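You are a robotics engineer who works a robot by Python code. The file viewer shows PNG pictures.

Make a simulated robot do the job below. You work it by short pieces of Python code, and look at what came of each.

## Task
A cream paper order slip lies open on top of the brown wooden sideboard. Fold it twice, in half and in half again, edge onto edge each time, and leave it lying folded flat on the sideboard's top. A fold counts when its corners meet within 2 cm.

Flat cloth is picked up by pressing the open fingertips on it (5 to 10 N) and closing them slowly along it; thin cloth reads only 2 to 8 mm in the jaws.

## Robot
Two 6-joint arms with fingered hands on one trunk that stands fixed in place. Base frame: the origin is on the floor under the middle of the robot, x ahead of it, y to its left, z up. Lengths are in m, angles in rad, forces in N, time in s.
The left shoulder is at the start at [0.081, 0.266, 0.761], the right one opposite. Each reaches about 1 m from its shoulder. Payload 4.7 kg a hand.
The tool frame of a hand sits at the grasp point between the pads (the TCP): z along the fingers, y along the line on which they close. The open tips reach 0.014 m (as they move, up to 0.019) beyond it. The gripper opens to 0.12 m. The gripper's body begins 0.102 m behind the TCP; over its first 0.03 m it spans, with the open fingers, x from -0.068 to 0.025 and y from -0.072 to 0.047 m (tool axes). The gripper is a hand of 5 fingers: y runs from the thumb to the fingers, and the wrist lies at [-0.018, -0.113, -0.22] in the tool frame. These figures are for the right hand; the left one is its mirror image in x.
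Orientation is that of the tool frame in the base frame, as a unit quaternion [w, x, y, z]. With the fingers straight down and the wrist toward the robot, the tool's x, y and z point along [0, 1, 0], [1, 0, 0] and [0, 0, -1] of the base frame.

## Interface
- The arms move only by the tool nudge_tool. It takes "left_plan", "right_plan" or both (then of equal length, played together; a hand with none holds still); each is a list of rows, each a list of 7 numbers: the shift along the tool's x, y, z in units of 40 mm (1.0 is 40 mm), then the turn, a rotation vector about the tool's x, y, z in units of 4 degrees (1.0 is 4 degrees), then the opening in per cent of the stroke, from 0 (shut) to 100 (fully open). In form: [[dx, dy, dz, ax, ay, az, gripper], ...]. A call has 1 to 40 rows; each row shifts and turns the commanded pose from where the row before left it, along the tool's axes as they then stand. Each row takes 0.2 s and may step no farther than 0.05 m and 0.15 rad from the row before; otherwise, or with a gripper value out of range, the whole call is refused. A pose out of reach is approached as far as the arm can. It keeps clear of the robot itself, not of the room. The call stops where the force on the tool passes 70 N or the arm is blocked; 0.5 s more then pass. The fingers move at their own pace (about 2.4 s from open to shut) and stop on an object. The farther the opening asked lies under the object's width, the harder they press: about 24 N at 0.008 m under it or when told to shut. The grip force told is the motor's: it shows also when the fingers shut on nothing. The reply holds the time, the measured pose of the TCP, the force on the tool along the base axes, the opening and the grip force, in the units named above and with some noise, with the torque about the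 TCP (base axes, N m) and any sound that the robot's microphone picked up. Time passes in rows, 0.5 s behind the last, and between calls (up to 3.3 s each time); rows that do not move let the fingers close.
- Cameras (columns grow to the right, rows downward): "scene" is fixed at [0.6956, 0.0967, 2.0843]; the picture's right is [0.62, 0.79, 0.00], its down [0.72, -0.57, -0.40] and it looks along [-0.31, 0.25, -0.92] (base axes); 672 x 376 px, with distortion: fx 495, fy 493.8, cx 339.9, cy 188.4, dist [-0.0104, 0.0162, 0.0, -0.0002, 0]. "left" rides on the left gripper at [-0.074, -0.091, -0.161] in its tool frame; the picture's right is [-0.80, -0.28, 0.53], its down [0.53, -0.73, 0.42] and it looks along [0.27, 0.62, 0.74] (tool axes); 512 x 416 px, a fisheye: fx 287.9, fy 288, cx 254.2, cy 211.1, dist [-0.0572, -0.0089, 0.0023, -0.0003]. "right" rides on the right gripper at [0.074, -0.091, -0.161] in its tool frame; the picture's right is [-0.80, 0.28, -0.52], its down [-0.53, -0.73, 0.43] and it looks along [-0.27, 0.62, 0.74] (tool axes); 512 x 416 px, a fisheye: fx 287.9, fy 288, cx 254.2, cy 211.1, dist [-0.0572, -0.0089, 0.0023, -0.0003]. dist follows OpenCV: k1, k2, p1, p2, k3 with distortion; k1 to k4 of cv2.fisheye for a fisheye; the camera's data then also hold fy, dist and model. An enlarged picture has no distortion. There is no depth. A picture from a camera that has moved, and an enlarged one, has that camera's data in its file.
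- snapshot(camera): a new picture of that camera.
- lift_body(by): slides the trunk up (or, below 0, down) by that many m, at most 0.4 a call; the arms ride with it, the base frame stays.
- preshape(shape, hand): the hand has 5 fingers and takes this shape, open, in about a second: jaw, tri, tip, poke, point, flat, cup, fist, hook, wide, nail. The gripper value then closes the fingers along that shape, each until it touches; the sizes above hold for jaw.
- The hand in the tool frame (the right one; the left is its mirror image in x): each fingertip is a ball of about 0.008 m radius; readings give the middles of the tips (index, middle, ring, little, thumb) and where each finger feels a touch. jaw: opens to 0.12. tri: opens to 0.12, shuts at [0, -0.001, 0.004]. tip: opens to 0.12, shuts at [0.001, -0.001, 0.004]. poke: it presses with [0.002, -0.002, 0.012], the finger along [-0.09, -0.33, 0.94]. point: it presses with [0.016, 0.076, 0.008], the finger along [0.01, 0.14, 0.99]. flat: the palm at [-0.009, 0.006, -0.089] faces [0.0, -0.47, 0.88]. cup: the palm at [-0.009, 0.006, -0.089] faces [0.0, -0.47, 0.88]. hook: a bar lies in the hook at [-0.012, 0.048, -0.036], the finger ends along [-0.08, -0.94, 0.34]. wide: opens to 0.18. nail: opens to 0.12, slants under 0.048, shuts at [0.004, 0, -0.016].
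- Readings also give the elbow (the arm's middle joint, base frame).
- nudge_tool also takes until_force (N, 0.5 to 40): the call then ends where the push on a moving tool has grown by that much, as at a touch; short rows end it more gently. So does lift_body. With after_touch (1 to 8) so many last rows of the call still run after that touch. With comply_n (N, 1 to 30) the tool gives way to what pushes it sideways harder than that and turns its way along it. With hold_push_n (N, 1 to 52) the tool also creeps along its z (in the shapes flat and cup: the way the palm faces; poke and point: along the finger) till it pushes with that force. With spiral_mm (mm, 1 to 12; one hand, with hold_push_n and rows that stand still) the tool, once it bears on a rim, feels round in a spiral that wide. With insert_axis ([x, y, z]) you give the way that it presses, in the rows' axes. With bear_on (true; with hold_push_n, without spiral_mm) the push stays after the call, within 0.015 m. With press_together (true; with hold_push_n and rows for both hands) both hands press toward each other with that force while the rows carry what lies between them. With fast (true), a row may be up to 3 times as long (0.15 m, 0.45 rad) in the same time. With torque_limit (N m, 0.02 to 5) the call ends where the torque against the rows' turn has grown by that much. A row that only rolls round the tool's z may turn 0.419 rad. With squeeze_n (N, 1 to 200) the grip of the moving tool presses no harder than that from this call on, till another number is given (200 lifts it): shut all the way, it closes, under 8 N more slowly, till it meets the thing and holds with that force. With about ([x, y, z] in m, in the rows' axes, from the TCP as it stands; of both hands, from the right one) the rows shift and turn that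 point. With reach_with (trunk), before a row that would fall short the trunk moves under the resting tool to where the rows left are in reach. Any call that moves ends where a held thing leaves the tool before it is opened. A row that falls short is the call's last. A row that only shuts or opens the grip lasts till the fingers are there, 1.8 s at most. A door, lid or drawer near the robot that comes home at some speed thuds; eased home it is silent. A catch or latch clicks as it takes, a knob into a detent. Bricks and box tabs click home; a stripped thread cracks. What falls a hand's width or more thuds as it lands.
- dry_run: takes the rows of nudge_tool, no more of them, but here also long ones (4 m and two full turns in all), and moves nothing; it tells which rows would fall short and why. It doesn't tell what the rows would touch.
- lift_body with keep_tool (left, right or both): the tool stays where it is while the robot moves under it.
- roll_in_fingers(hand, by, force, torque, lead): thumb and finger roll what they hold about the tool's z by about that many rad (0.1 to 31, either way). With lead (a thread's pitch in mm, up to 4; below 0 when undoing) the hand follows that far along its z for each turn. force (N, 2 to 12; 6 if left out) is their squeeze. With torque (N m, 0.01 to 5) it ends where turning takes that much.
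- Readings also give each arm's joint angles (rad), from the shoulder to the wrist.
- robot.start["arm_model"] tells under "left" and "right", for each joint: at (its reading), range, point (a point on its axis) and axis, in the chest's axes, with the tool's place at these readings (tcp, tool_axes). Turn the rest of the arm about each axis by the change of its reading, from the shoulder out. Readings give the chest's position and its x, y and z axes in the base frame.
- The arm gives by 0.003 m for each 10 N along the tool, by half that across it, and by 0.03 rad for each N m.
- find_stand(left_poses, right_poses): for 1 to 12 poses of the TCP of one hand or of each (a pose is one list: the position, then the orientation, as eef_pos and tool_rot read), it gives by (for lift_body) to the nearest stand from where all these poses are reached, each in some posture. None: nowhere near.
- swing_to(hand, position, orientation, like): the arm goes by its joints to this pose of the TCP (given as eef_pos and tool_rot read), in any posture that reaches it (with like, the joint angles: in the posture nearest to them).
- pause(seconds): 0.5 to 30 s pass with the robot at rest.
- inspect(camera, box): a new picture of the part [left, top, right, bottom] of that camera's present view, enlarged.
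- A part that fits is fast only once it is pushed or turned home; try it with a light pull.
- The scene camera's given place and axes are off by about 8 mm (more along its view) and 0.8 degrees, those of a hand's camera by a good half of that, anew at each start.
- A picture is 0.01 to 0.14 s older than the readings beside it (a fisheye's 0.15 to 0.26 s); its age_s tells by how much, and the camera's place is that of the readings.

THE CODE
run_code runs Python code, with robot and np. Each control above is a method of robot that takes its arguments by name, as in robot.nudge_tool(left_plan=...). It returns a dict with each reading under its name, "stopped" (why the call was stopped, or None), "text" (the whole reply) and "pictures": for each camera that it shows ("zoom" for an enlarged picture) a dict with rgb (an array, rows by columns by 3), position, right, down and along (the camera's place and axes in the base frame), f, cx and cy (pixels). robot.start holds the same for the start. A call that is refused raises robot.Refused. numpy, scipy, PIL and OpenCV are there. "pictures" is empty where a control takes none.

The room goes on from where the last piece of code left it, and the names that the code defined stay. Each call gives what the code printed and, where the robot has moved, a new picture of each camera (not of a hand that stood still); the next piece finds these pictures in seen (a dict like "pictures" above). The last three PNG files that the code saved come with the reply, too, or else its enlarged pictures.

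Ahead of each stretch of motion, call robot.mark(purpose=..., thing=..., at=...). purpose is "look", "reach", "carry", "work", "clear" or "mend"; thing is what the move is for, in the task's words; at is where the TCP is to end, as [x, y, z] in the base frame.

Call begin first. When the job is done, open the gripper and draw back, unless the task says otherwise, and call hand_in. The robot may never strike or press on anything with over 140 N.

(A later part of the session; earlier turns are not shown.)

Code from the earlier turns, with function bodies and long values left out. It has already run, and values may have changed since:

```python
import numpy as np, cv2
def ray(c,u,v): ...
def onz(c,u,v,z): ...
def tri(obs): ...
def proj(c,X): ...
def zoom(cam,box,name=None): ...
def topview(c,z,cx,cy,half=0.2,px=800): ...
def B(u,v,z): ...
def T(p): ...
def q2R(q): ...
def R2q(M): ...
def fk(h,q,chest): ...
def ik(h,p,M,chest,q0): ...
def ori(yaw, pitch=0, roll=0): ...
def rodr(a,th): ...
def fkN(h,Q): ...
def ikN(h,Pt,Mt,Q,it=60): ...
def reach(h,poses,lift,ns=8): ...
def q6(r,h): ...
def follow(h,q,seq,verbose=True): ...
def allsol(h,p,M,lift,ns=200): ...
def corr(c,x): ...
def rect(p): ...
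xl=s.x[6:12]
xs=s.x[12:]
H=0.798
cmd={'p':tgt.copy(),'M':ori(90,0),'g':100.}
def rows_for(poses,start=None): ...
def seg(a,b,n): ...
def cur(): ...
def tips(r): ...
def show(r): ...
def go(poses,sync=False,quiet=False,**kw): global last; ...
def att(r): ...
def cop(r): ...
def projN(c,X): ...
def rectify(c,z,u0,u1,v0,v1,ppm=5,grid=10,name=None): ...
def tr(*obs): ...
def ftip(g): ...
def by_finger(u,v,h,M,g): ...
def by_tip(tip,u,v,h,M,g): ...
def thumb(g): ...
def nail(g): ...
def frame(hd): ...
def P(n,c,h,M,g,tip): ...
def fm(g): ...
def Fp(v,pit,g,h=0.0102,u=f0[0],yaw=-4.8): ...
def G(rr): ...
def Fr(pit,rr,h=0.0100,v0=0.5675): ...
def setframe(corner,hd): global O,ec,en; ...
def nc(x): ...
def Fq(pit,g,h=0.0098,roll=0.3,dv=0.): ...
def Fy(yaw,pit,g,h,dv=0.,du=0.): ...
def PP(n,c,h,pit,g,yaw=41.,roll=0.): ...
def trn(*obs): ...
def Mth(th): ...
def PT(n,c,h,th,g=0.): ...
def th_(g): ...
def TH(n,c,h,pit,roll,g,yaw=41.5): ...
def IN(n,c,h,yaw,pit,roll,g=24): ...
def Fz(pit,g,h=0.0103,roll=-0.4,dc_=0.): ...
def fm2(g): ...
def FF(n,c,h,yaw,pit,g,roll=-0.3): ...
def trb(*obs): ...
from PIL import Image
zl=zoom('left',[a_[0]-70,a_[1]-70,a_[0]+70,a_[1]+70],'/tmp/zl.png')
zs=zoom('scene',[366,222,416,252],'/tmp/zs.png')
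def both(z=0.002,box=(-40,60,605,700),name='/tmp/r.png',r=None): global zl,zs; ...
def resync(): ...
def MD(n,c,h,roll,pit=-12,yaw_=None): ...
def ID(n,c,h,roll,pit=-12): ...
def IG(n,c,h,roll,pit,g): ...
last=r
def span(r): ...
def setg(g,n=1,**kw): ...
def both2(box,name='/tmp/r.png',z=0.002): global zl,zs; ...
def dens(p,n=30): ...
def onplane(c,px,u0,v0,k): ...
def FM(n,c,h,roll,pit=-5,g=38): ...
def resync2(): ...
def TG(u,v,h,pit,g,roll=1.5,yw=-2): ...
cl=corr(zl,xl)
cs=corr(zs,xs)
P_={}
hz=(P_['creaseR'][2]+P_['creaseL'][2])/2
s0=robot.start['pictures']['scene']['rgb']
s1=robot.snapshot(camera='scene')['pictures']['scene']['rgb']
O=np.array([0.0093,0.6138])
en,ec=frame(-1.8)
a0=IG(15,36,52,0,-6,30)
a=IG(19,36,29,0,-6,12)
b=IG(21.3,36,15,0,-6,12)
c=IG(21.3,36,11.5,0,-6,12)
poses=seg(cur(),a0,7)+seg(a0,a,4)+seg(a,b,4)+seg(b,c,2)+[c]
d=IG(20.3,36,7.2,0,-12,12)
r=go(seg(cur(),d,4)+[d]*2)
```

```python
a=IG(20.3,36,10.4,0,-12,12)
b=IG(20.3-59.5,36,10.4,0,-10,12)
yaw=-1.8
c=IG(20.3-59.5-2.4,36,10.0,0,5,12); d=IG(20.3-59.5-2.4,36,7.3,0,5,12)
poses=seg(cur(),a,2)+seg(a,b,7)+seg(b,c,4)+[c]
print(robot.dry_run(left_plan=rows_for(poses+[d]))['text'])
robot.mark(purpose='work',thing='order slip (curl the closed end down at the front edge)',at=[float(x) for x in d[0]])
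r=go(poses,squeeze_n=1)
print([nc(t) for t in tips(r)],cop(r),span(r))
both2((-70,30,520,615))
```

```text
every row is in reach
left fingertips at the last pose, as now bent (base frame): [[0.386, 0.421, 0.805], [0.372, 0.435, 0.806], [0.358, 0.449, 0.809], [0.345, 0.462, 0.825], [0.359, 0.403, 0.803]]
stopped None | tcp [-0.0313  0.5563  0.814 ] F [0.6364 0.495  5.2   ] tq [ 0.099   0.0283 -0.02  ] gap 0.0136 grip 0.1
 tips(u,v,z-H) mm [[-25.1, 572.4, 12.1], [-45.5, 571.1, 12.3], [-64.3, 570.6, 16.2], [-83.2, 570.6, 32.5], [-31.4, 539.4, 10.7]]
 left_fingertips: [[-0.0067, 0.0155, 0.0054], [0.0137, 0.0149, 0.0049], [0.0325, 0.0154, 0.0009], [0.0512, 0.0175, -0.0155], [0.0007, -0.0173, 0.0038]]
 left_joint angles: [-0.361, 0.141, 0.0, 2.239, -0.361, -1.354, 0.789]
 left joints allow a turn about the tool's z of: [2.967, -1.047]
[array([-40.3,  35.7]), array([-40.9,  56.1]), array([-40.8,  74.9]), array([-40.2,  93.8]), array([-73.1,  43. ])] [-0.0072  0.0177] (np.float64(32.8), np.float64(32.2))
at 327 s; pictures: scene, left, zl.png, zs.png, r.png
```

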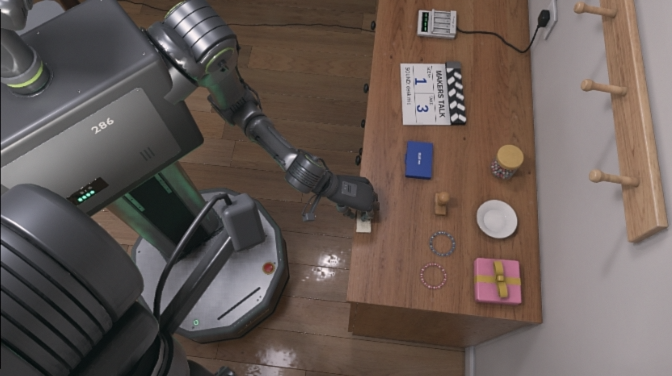

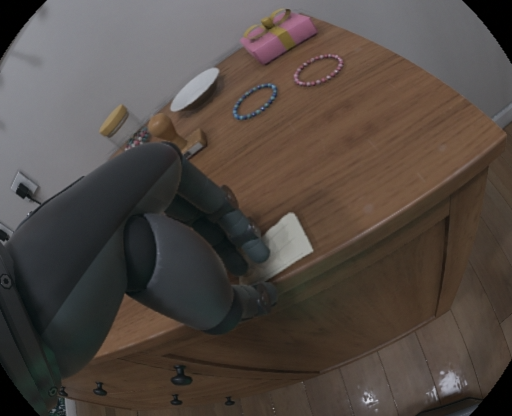

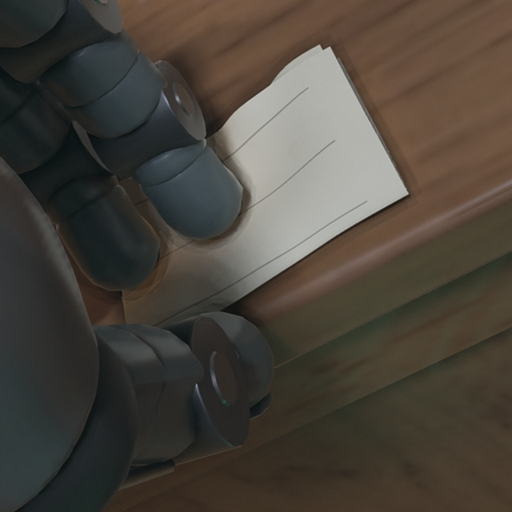

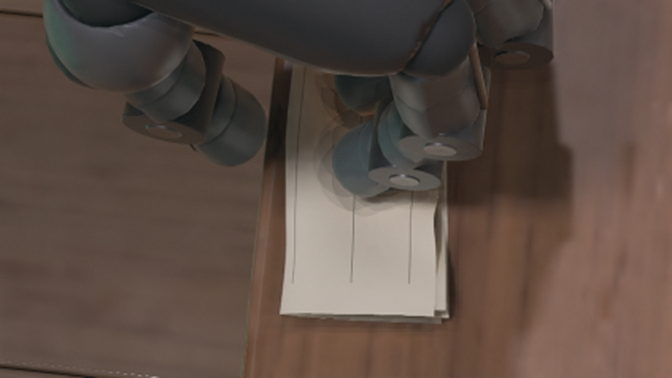

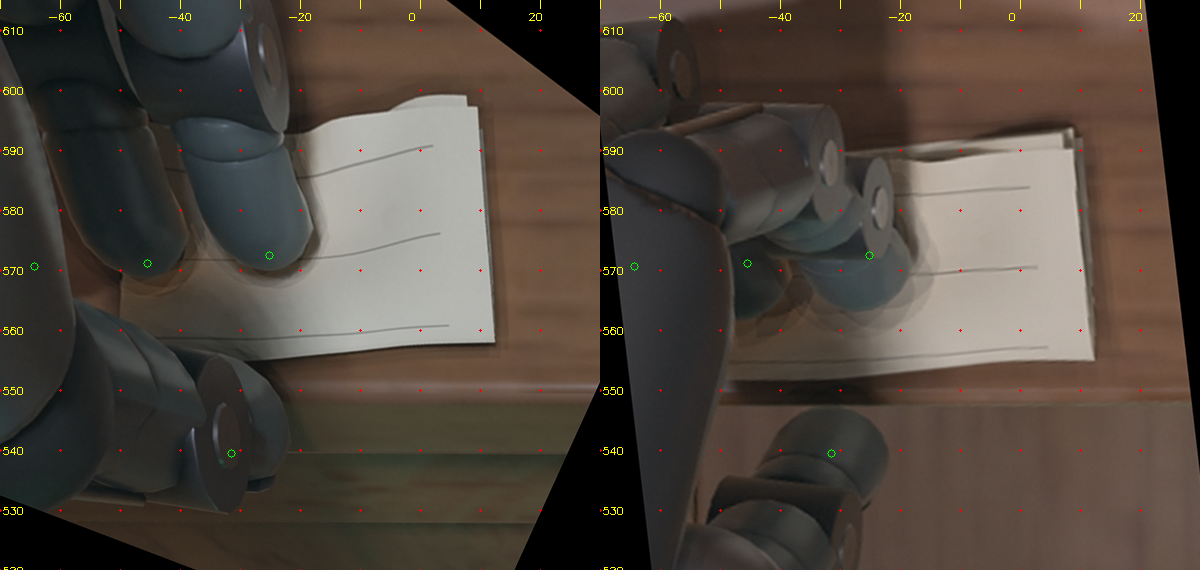

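```python
print(O,en,ec,yaw)
both2((-70,50,520,630))
```

```text
[0.0093 0.6138] [-0.0314  0.9995] [-0.9995 -0.0314] -1.8
at 327 s; pictures: zl.png, zs.png, r.png
```

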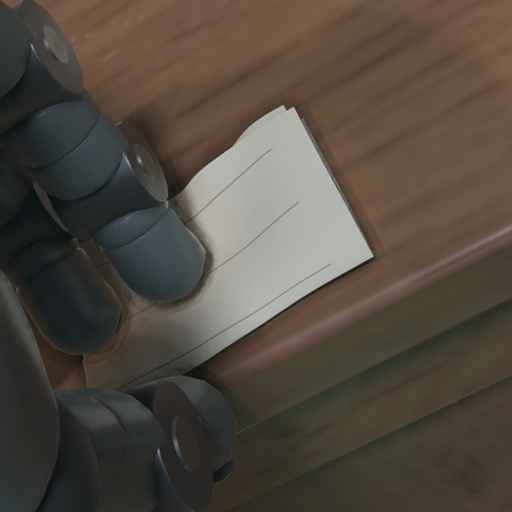

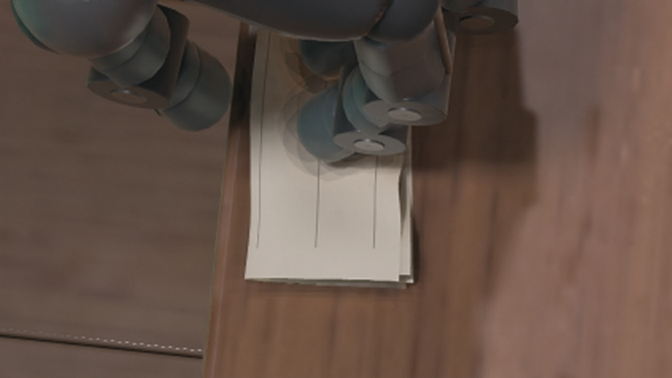

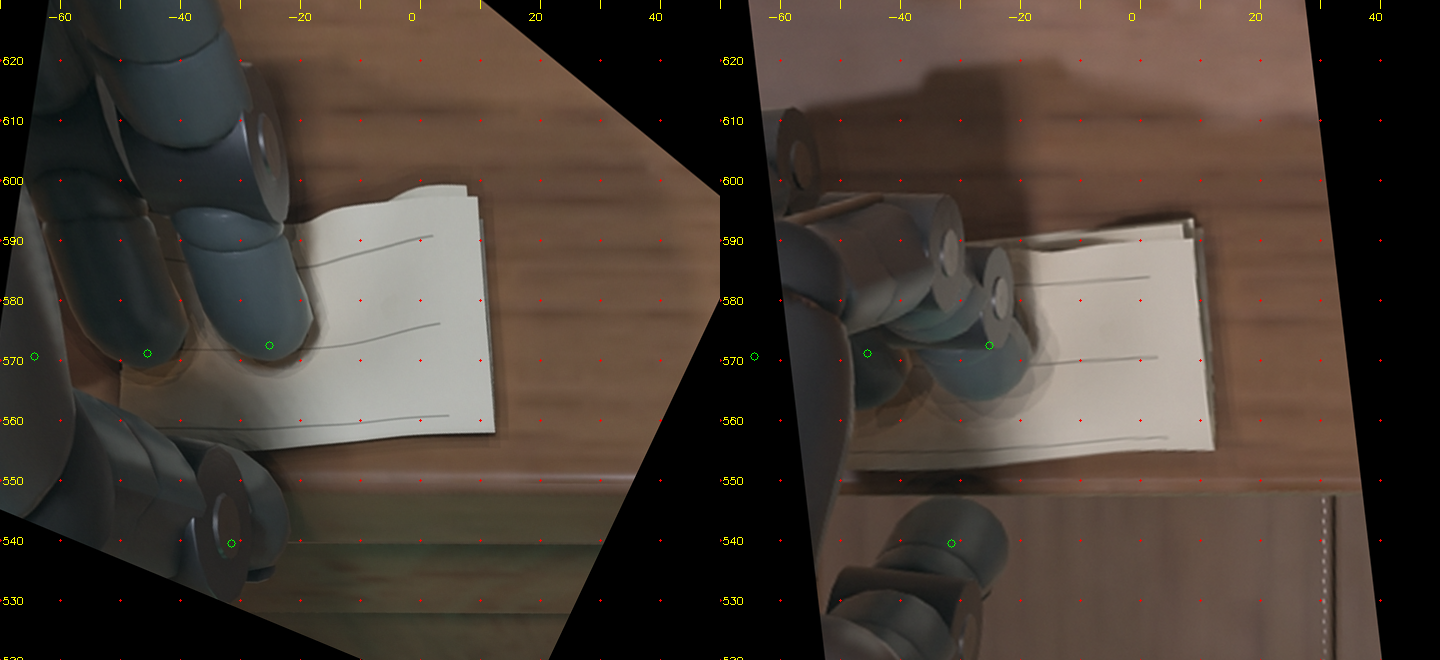

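```python
p,M,g=IG(-42.0,36,7.3,0,5,12)
robot.mark(purpose='work',thing='order slip: tighten the second crease',at=[float(x) for x in p])
r=go(seg(cur(),(p,M,g),3)+[(p,M,g)]*2)
print(np.round((tips(r)-[0,0,H])*1000,1))
both2((-70,50,520,630))
```

```text
stopped None | tcp [-0.0307  0.5549  0.8135] F [-0.1414  0.1414 10.3   ] tq [0.1556 0.0707 0.01  ] gap 0.0135 grip 0.1
 tips(u,v,z-H) mm [[-24.4, 570.6, 12.2], [-43.8, 571.4, 12.6], [-63.7, 569.2, 15.9], [-82.5, 569.0, 32.3], [-30.8, 538.1, 10.0]]
 left_mean force: [0.21, 0.32, 9.43]
 left_fingertips: [[-0.0068, 0.015, 0.0049], [0.0126, 0.0165, 0.0045], [0.0325, 0.0154, 0.0009], [0.0512, 0.0175, -0.0155], [0.0007, -0.0173, 0.0038]]
 left_joint angles: [-0.361, 0.138, 0.0, 2.234, -0.367, -1.344, 0.789]
 left joints allow a turn about the tool's z of: [2.967, -1.047]
[[-24.4 570.6  12.2]
 [-43.8 571.4  12.6]
 [-63.7 569.2  15.9]
 [-82.5 569.   32.3]
 [-30.8 538.1  10. ]]
at 329 s; pictures: scene, zl.png, zs.png, r.png
```

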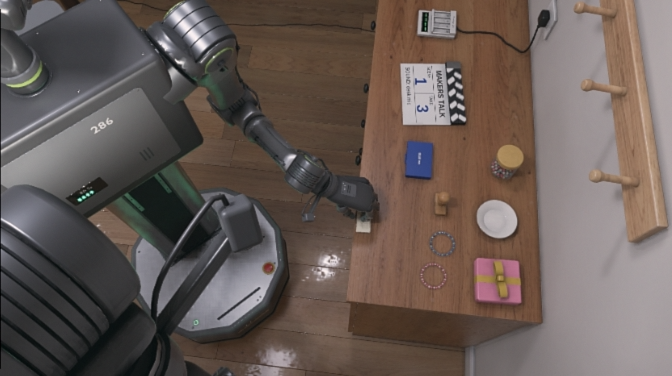

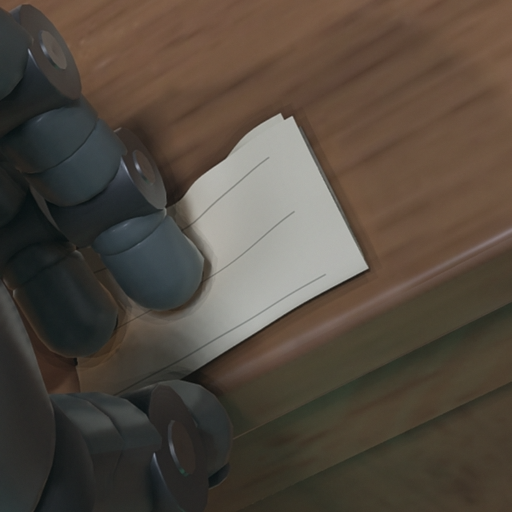

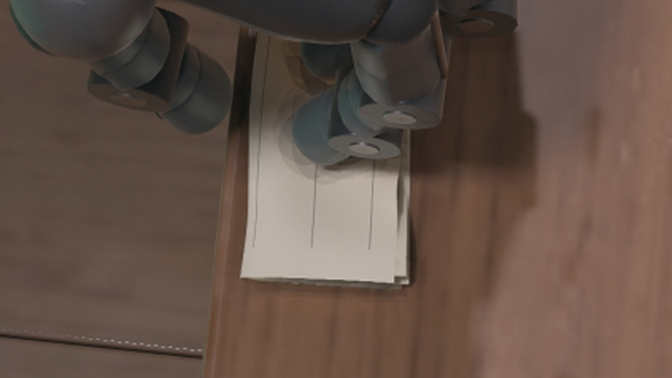

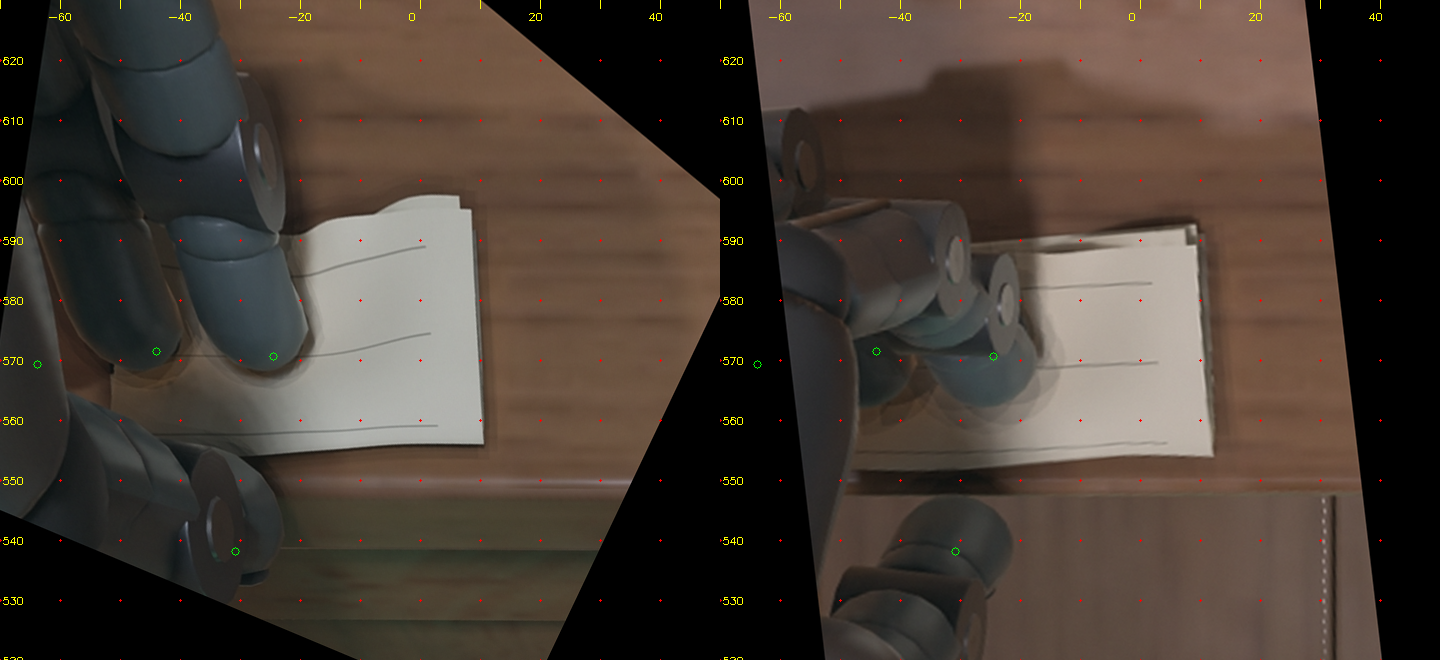

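```python
tgt=IG(-42.0,36,7.3,0,6.3,8.4)
a=cur()
poses=seg(a,tgt,3)
poses=[(p,M,8.4) for p,M,_ in poses]+[tgt]*2
r=go(poses,squeeze_n=3.5)
print(np.round((tips(r)-[0,0,H])*1000,1))
print(r['text'][:900])
both2((-70,50,520,630))
```

```text
stopped None | tcp [-0.03    0.558   0.8124] F [ 0.4243  1.8385 10.3   ] tq [ 0.1414  0.0849 -0.03  ] gap 0.0124 grip 0.1
 tips(u,v,z-H) mm [[-22.4, 572.3, 12.3], [-44.1, 570.6, 12.1], [-63.5, 570.7, 14.5], [-81.2, 570.9, 31.0], [-30.0, 543.4, 10.3]]
 left_mean force: [1.02, 0.62, 9.81]
 left_fingertips: [[-0.008, 0.0137, 0.0038], [0.0137, 0.0127, 0.0037], [0.0331, 0.0137, 0.0013], [0.0507, 0.0163, -0.0151], [0.0005, -0.015, 0.0024]]
 left_touch: [-, -, -, -, [0.0002, -0.0118, 0.0119]]
 left_joint angles: [-0.367, 0.133, 0.0, 2.229, -0.384, -1.318, 0.791]
 left joints allow a turn about the tool's z of: [2.967, -1.047]
[[-22.4 572.3  12.3]
 [-44.1 570.6  12.1]
 [-63.5 570.7  14.5]
 [-81.2 570.9  31. ]
 [-30.  543.4  10.3]]
t: 330.2
left_eef_pos: [0.3734, 0.4158, 0.8124]
left_tool_rot: [0.024, 0.367, 0.928, 0.053]
left_ft_force: [1.6, 1.0, 10.3]
left_mean force: [1.02, 0.62, 9.81]
left_ft_torque: [0.16, -0.04, -0.03]
left_finger_gap: 0.0124
left_grasp_force: 0.1
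left_shape: jaw
left_fingertips: [[-0.008, 0.0137, 0.0038], [0.0137, 0.0127, 0.0037], [0.0331, 0.0137, 0.0013], [0.0507, 0.0163, -0.0151], [0.0005, -0.015, 0.0024]]
left_touch: [-, -, -, -, [0.0002, -0.0118, 0.0119]]
left_joint angles: [-0.367, 0.133, 0.0, 2.229, -0.384, -1.318, 0.791]
left_elbow: [-0.0564, 0.3179, 0.9512]
right_eef_pos: [0.701, 0.0288, 1.655]
right_tool_rot: [0.0, 0.707, 0.707, 0.0]
right_ft_force: [-1.3, -0.2, -0.9]
right_mean force: [-0.68, -0.07, -0.09]
right_ft_torque: [0.0, 0.02, 0.02]
right_finger_gap: 0.1198
right_grasp_force: 0.1
right_shape: jaw
right_fingertips: [[0.0061, 0.0677, 0.0048], [-0.0127, 0.0685, 0.0047], [-0.03
at 330 s; pictures: scene, zl.png, zs.png, r.png
```

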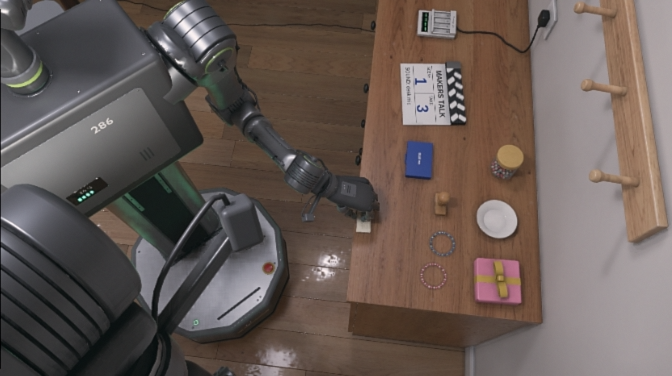

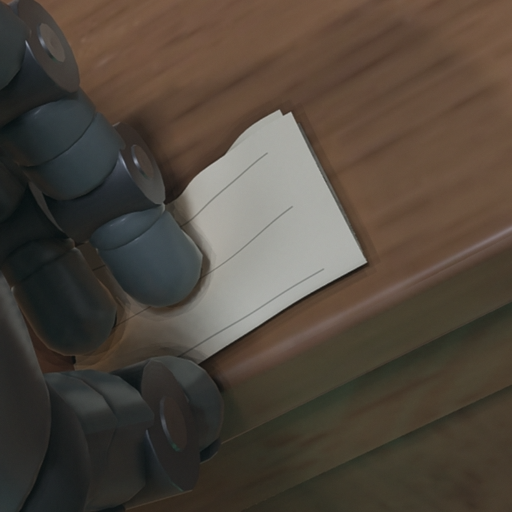

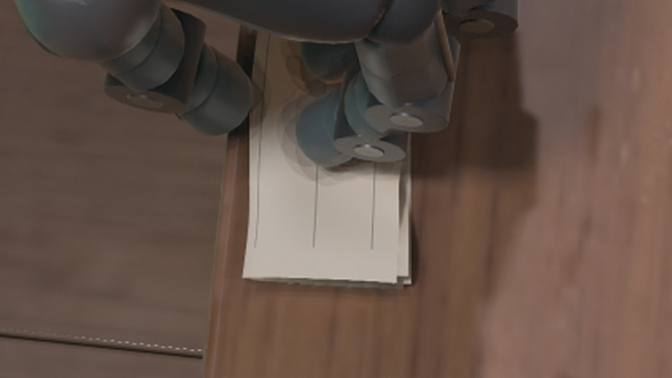

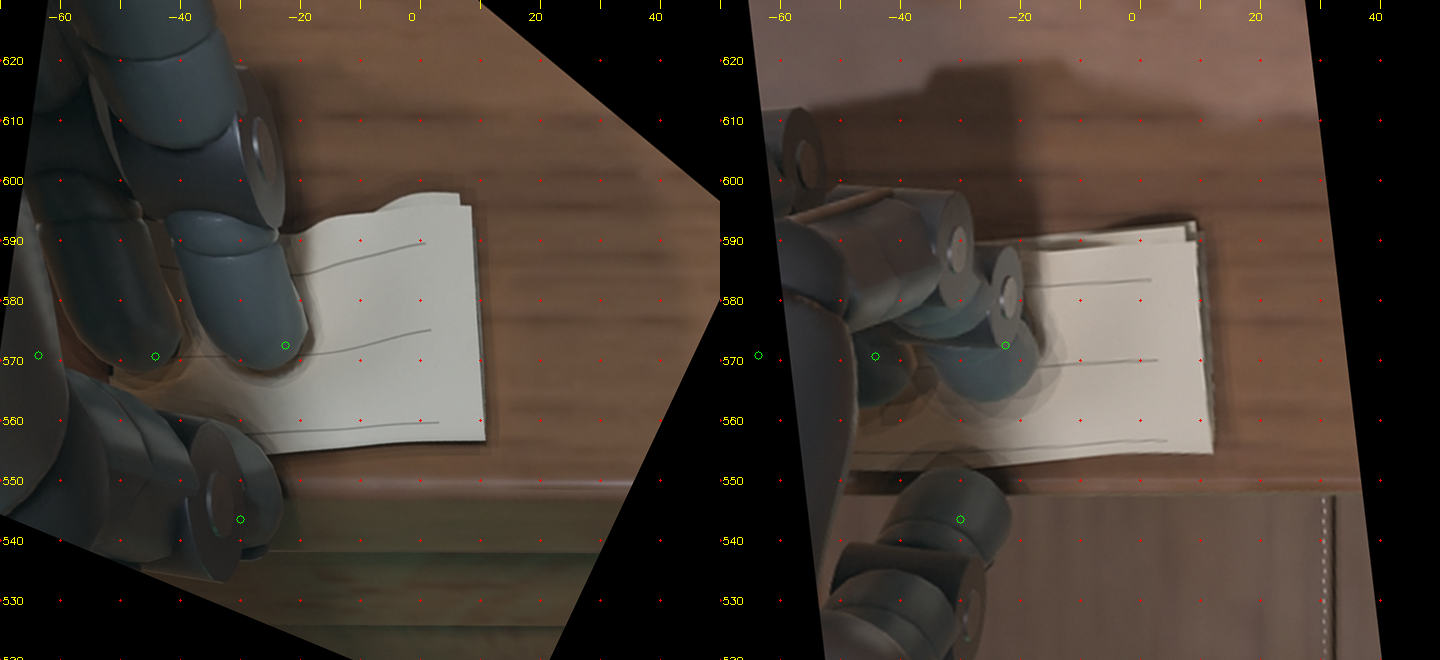

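```python
tgt=IG(-46.2,36,7.3,0,11,11.5)
a=cur()
poses=seg(a,tgt,4)
poses=[(p,M,11.5) for p,M,_ in poses]+[tgt]*2
r=go(poses)
both2((-70,50,520,630))
```

```text
stopped None | tcp [-0.0304  0.5525  0.8116] F [-1.0607  2.192  10.4   ] tq [ 0.198  0.099 -0.03 ] gap 0.0156 grip 0.1
 tips(u,v,z-H) mm [[-24.2, 568.0, 12.2], [-44.2, 570.0, 12.3], [-64.0, 567.5, 16.3], [-81.9, 565.6, 31.3], [-30.0, 536.8, 7.2]]
 left_mean force: [1.53, 0.98, 10.97]
 left_fingertips: [[-0.0067, 0.0147, 0.0045], [0.0133, 0.0172, 0.0049], [0.0331, 0.0162, 0.0005], [0.0511, 0.0179, -0.0145], [0.0001, -0.0167, 0.0031]]
 left_joint angles: [-0.414, 0.052, 0.0, 2.218, -0.501, -1.182, 0.78]
 left joints allow a turn about the tool's z of: [2.967, -1.222]
at 332 s; pictures: scene, left, zl.png, zs.png, r.png
```

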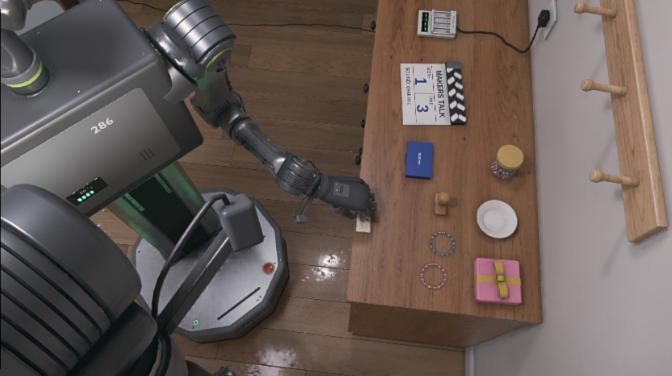

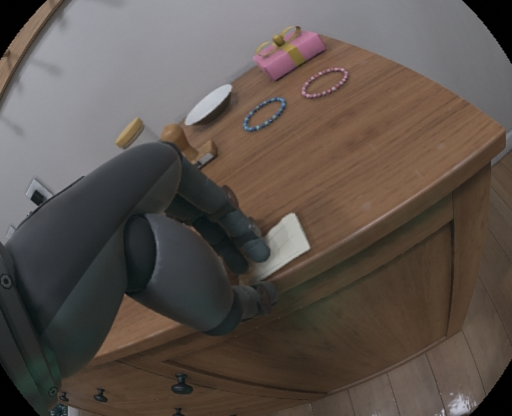

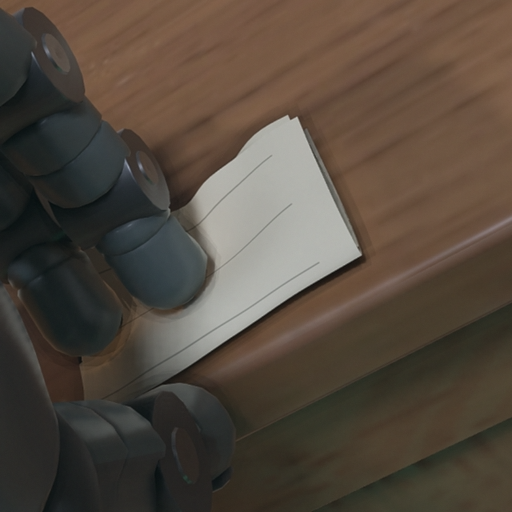

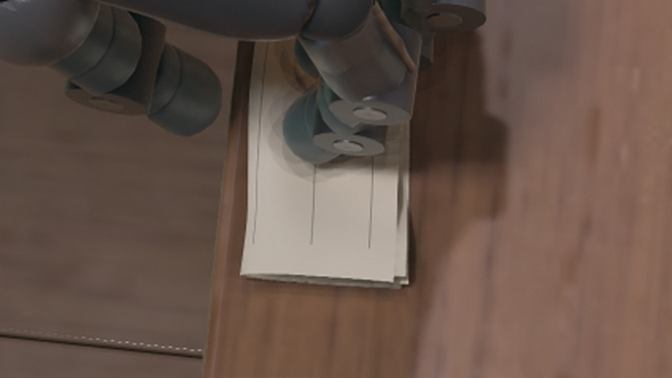

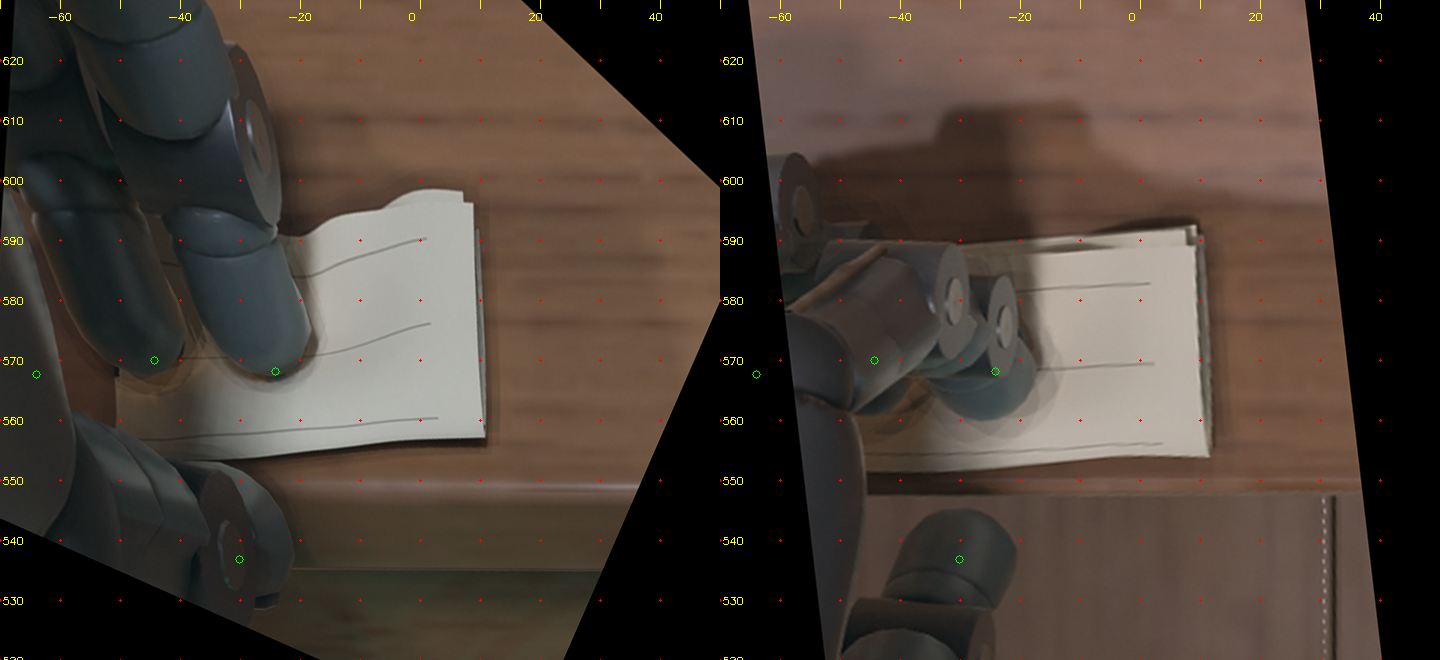

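```python
t1=IG(-46.2,36,10.0,0,11,11.5); t2=IG(-48.6,36,10.0,0,11,11.5)
r=go(seg(cur(),t1,2)+seg(t1,t2,3)+[t2]*2)
both2((-70,50,520,630))
```

```text
stopped None | tcp [-0.0304  0.5487  0.8116] F [0.4243 1.1314 2.5   ] tq [0.0424 0.0566 0.    ] gap 0.0162 grip 0.0
 tips(u,v,z-H) mm [[-23.2, 565.0, 13.1], [-44.9, 562.9, 12.1], [-64.0, 563.6, 16.1], [-82.0, 561.8, 31.1], [-30.0, 532.9, 7.3]]
 left_mean force: [0.68, 0.79, 4.2]
 left_fingertips: [[-0.0077, 0.0156, 0.0036], [0.014, 0.0141, 0.0043], [0.0331, 0.0162, 0.0005], [0.0511, 0.0179, -0.0145], [0.0001, -0.0167, 0.0031]]
 left_joint angles: [-0.417, 0.045, 0.0, 2.224, -0.497, -1.189, 0.773]
 left joints allow a turn about the tool's z of: [2.967, -1.222]
at 334 s; pictures: scene, zl.png, zs.png, r.png
```

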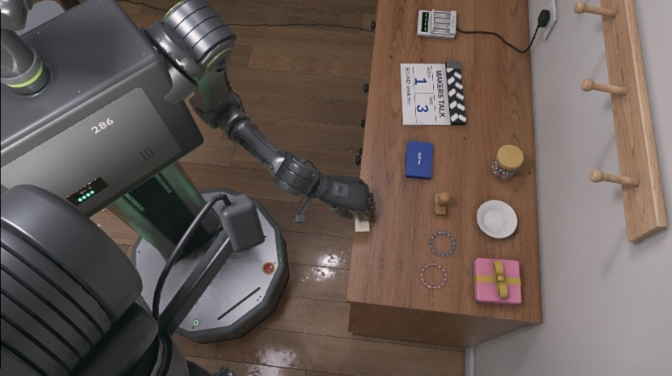

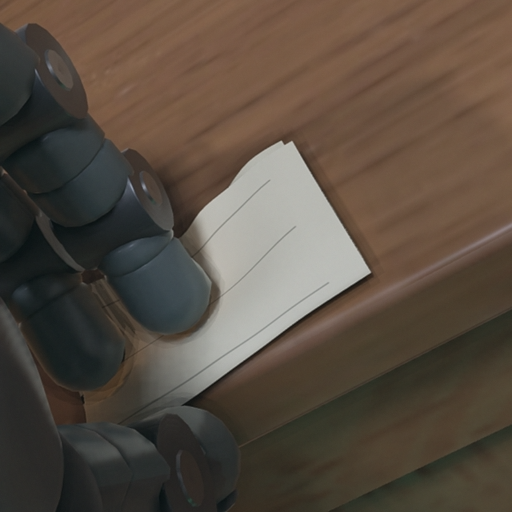

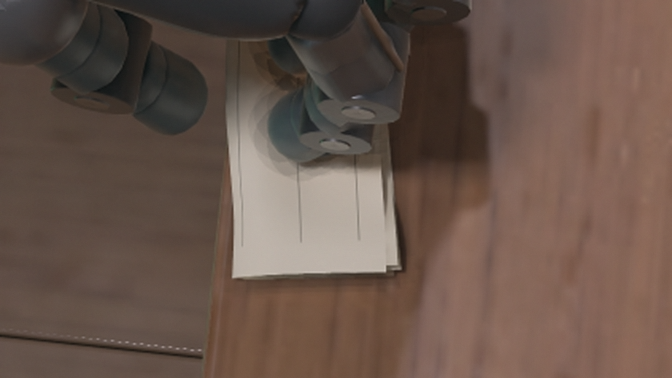

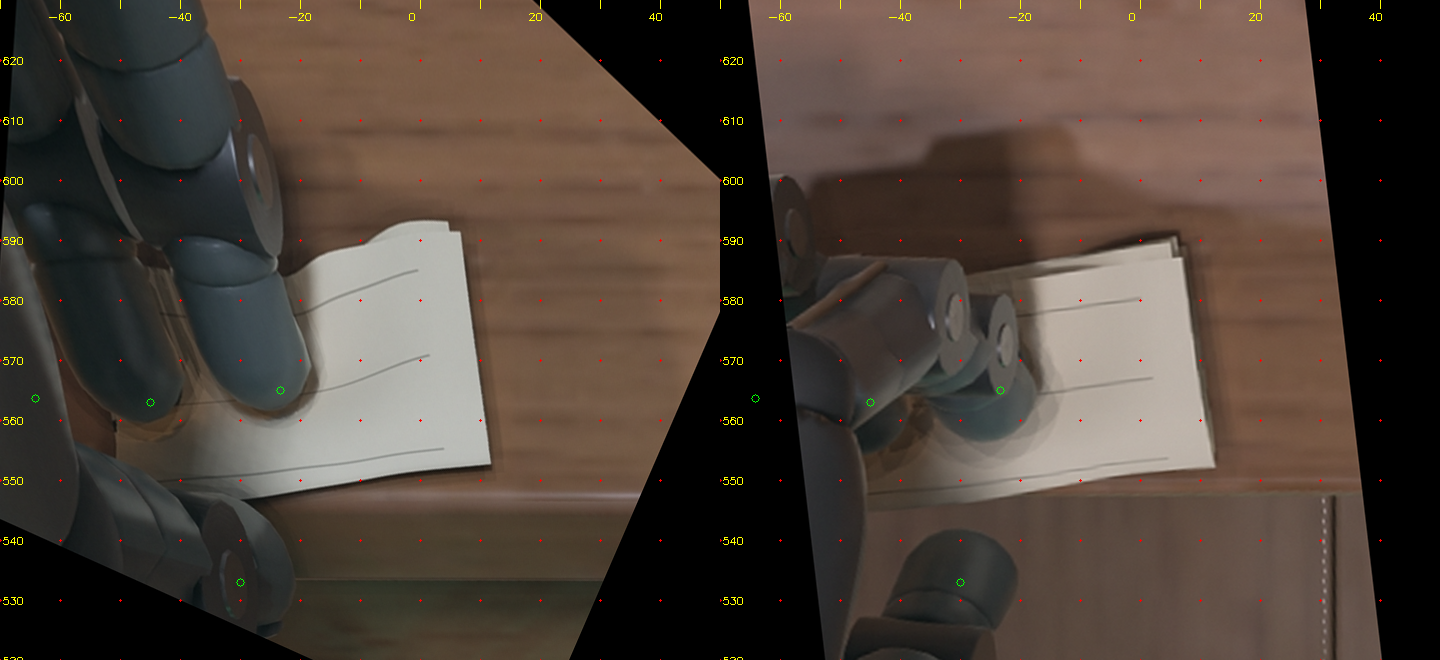

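```python
t1=IG(-48.4,36,7.3,0,11,11.5); tgt=IG(-48.4,36,7.3,0,11,7.1)
poses=seg(cur(),t1,2)+[(p,M,7.1) for p,M,_ in seg(t1,tgt,3)]+[tgt]*2
r=go(poses,squeeze_n=3.5)
both2((-70,50,520,630))
```

```text
stopped None | tcp [-0.0303  0.551   0.8118] F [-0.9192 -0.2121  9.3   ] tq [ 0.1344 -0.0071  0.03  ] gap 0.0115 grip 3.1
 tips(u,v,z-H) mm [[-23.4, 566.4, 12.8], [-44.1, 563.9, 13.4], [-64.1, 558.7, 15.3], [-80.7, 559.0, 29.3], [-30.2, 538.8, 8.0]]
 left_mean force: [-1.11, 0.0, 9.17]
 left_fingertips: [[-0.0075, 0.0146, 0.004], [0.0133, 0.013, 0.003], [0.0335, 0.0089, 0.0002], [0.05, 0.0126, -0.0134], [0.0003, -0.0132, 0.0033]]
 left_joint angles: [-0.417, 0.051, 0.0, 2.218, -0.497, -1.183, 0.782]
 left joints allow a turn about the tool's z of: [2.967, -1.222]
at 336 s; pictures: scene, left, zl.png, zs.png, r.png
```

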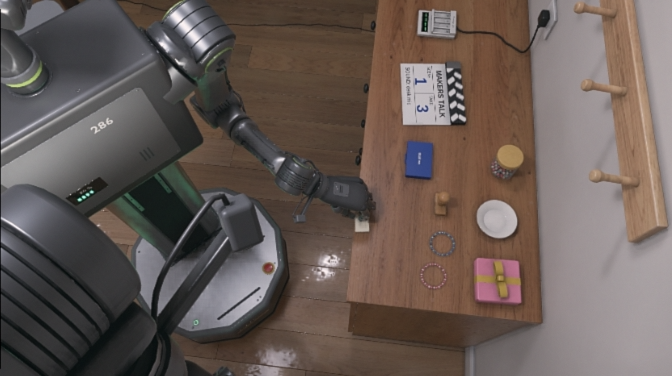

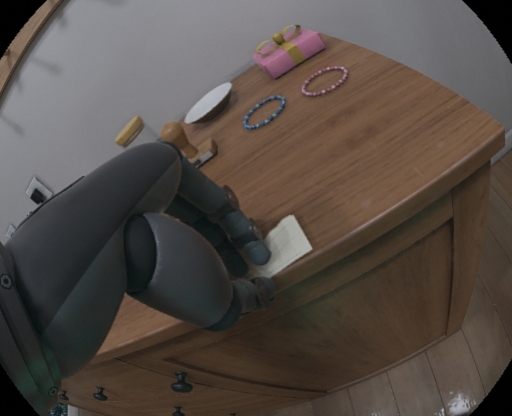

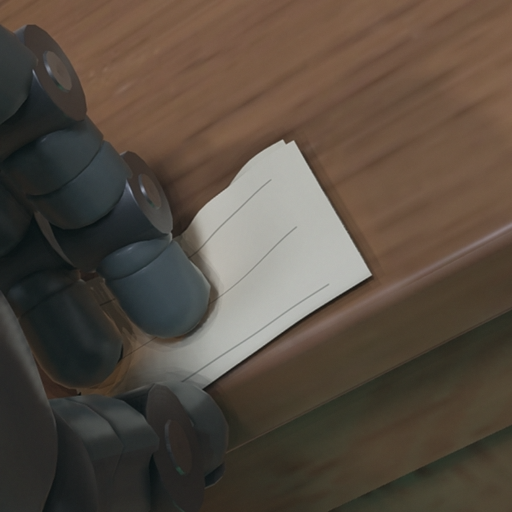

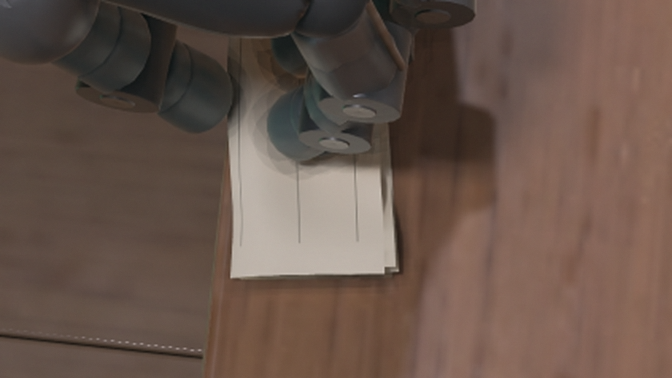

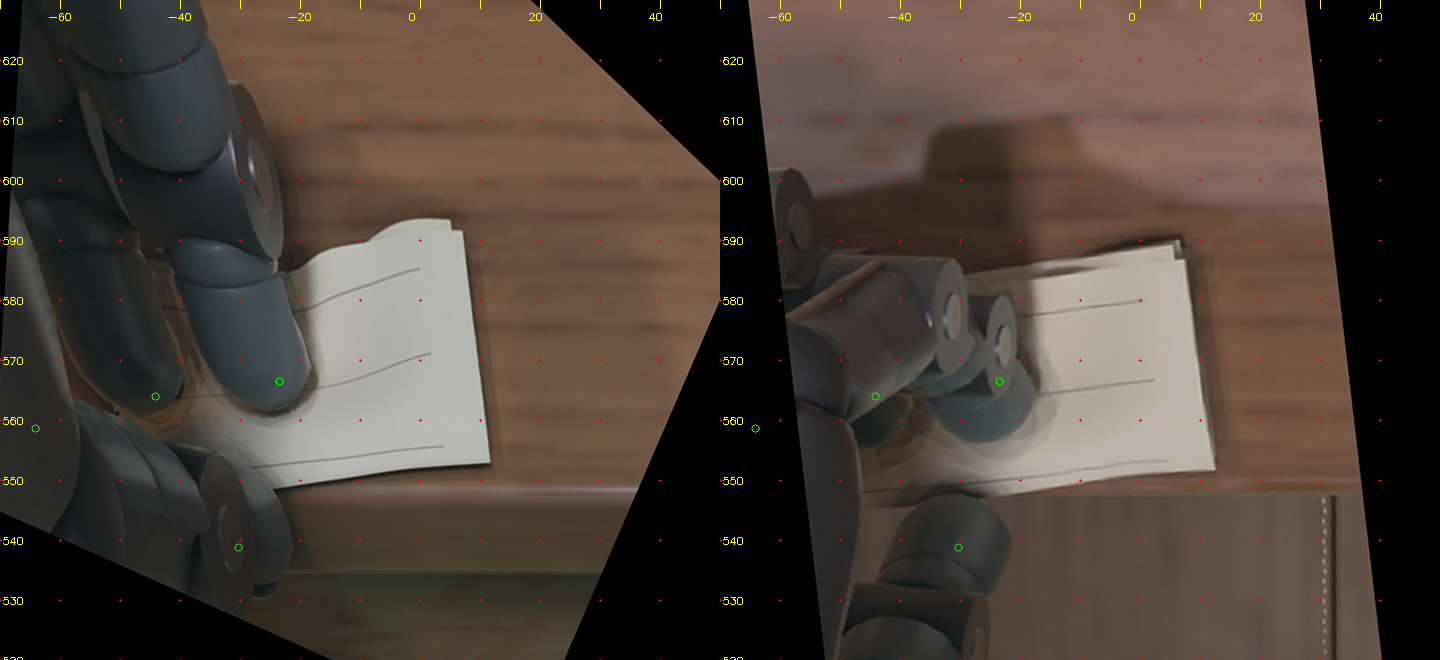

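```python
pl=robot.snapshot(camera='left')['pictures']['left']
Xc=B(-0.022,0.556,H+0.004)
a_=projN(corr(pl,xl),Xc[None])[0]
z1=zoom('left',[a_[0]-40,a_[1]-40,a_[0]+40,a_[1]+40],'/tmp/z1.png')
im=np.array(Image.open('/tmp/z1.png')).astype(float)
im=np.clip((im/255)**0.7*255*1.15,0,255).astype(np.uint8)
Image.fromarray(im).resize((1000,1000),Image.BICUBIC).save('/tmp/z1b.png')
im=np.array(Image.open('/tmp/zs.png')).astype(float)
im=np.clip((im/255)**0.7*255*1.2,0,255).astype(np.uint8)
Image.fromarray(im[:300,150:450]).resize((1000,1000),Image.BICUBIC).save('/tmp/z2b.png')
print(last['text'][:600])
```

```text
t: 336.2
left_eef_pos: [0.3682, 0.4111, 0.8118]
left_tool_rot: [0.038, 0.365, 0.926, 0.092]
left_ft_force: [-0.8, 0.5, 9.3]
left_mean force: [-1.11, 0.0, 9.17]
left_ft_torque: [0.09, -0.1, 0.03]
left_finger_gap: 0.0115
left_grasp_force: 3.1
left_shape: jaw
left_fingertips: [[-0.0075, 0.0146, 0.004], [0.0133, 0.013, 0.003], [0.0335, 0.0089, 0.0002], [0.05, 0.0126, -0.0134], [0.0003, -0.0132, 0.0033]]
left_joint angles: [-0.417, 0.051, 0.0, 2.218, -0.497, -1.183, 0.782]
left_elbow: [-0.0744, 0.2819, 0.9584]
right_eef_pos: [0.701, 0.0277, 1.6536]
right_tool_rot: [0.0, 0.707, 0.707, 0.0]
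right_ft_
at 336 s; pictures: z1.png, z1b.png, z2b.png
```

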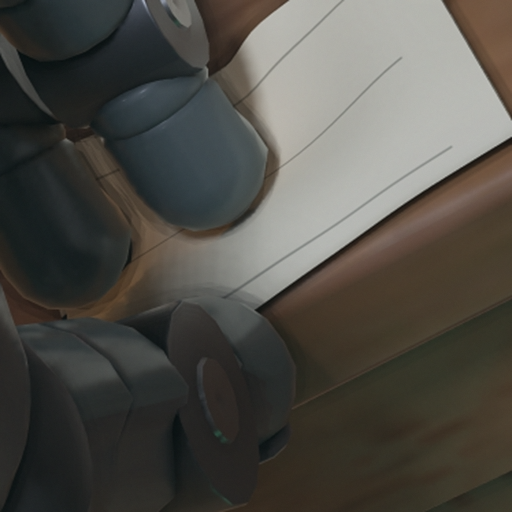

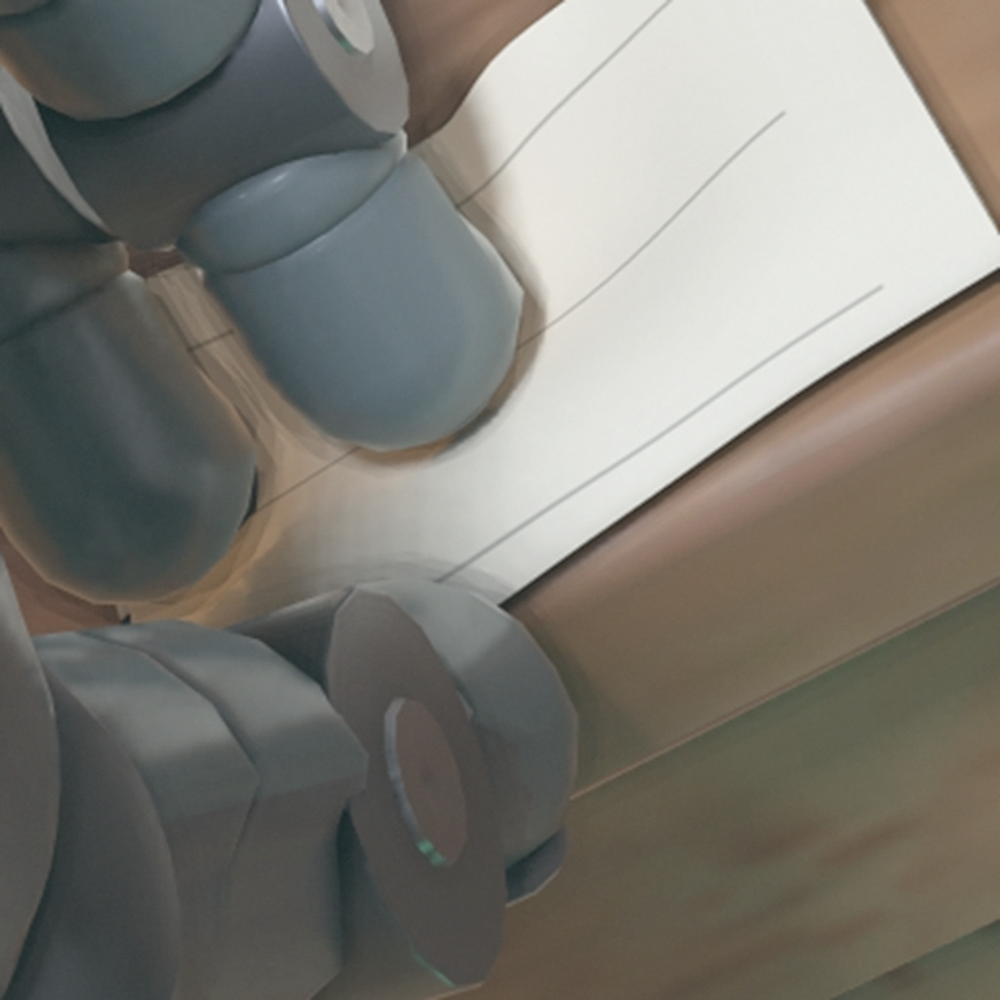

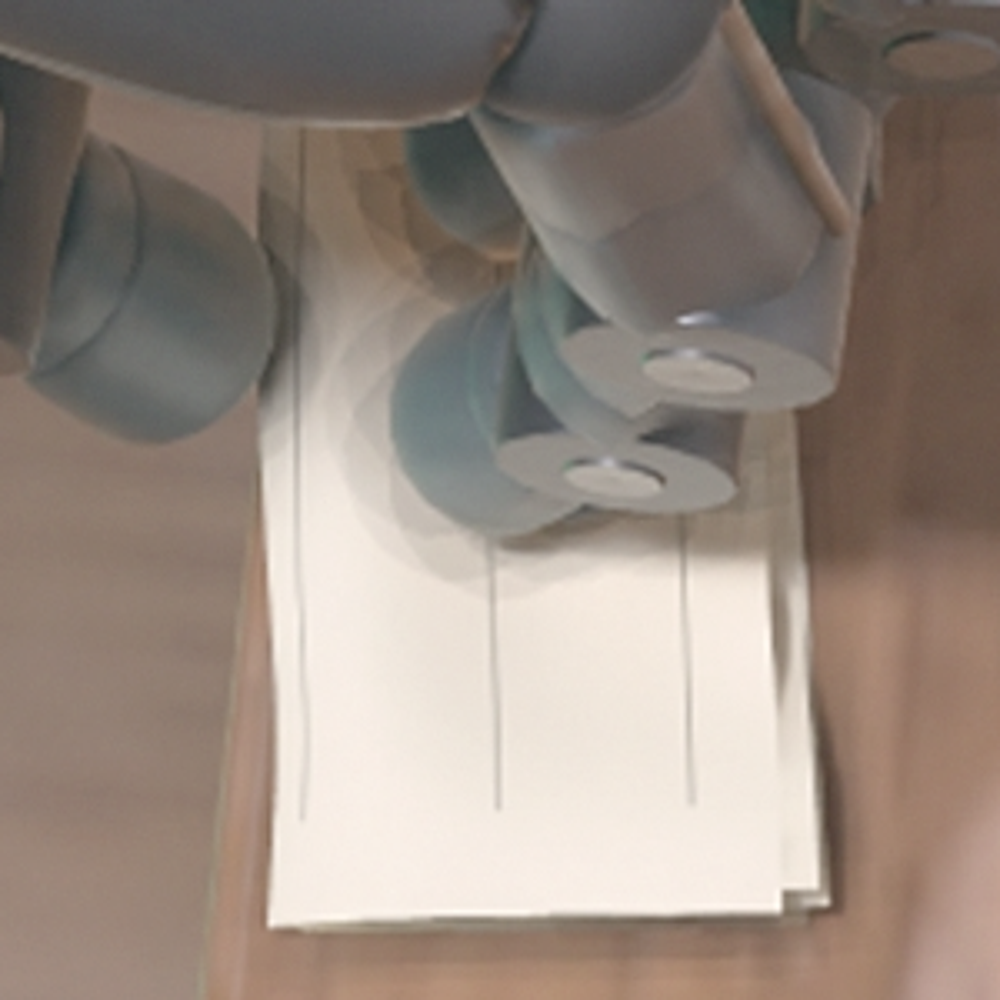

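```python
tgt=IG(-46.8,36,7.3,0,11,7.1)
r=go(seg(cur(),tgt,3)+[tgt]*2)
both2((-70,50,520,630))
```

```text
stopped None | tcp [-0.0302  0.5505  0.8113] F [-0.6364 -2.4749 10.2   ] tq [0.0849 0.0141 0.01  ] gap 0.0112 grip 3.7
 tips(u,v,z-H) mm [[-23.2, 563.8, 12.7], [-44.0, 562.5, 12.8], [-64.0, 558.1, 14.8], [-80.5, 558.5, 28.9], [-30.1, 538.2, 7.5]]
 left_mean force: [-1.84, -0.81, 9.77]
 left_fingertips: [[-0.0074, 0.0127, 0.0032], [0.0134, 0.0122, 0.0029], [0.0335, 0.0089, 0.0002], [0.05, 0.0126, -0.0134], [0.0003, -0.0132, 0.0033]]
 left_joint angles: [-0.414, 0.056, 0.0, 2.218, -0.496, -1.189, 0.782]
 left joints allow a turn about the tool's z of: [2.967, -1.222]
at 337 s; pictures: scene, zl.png, zs.png, r.png
```

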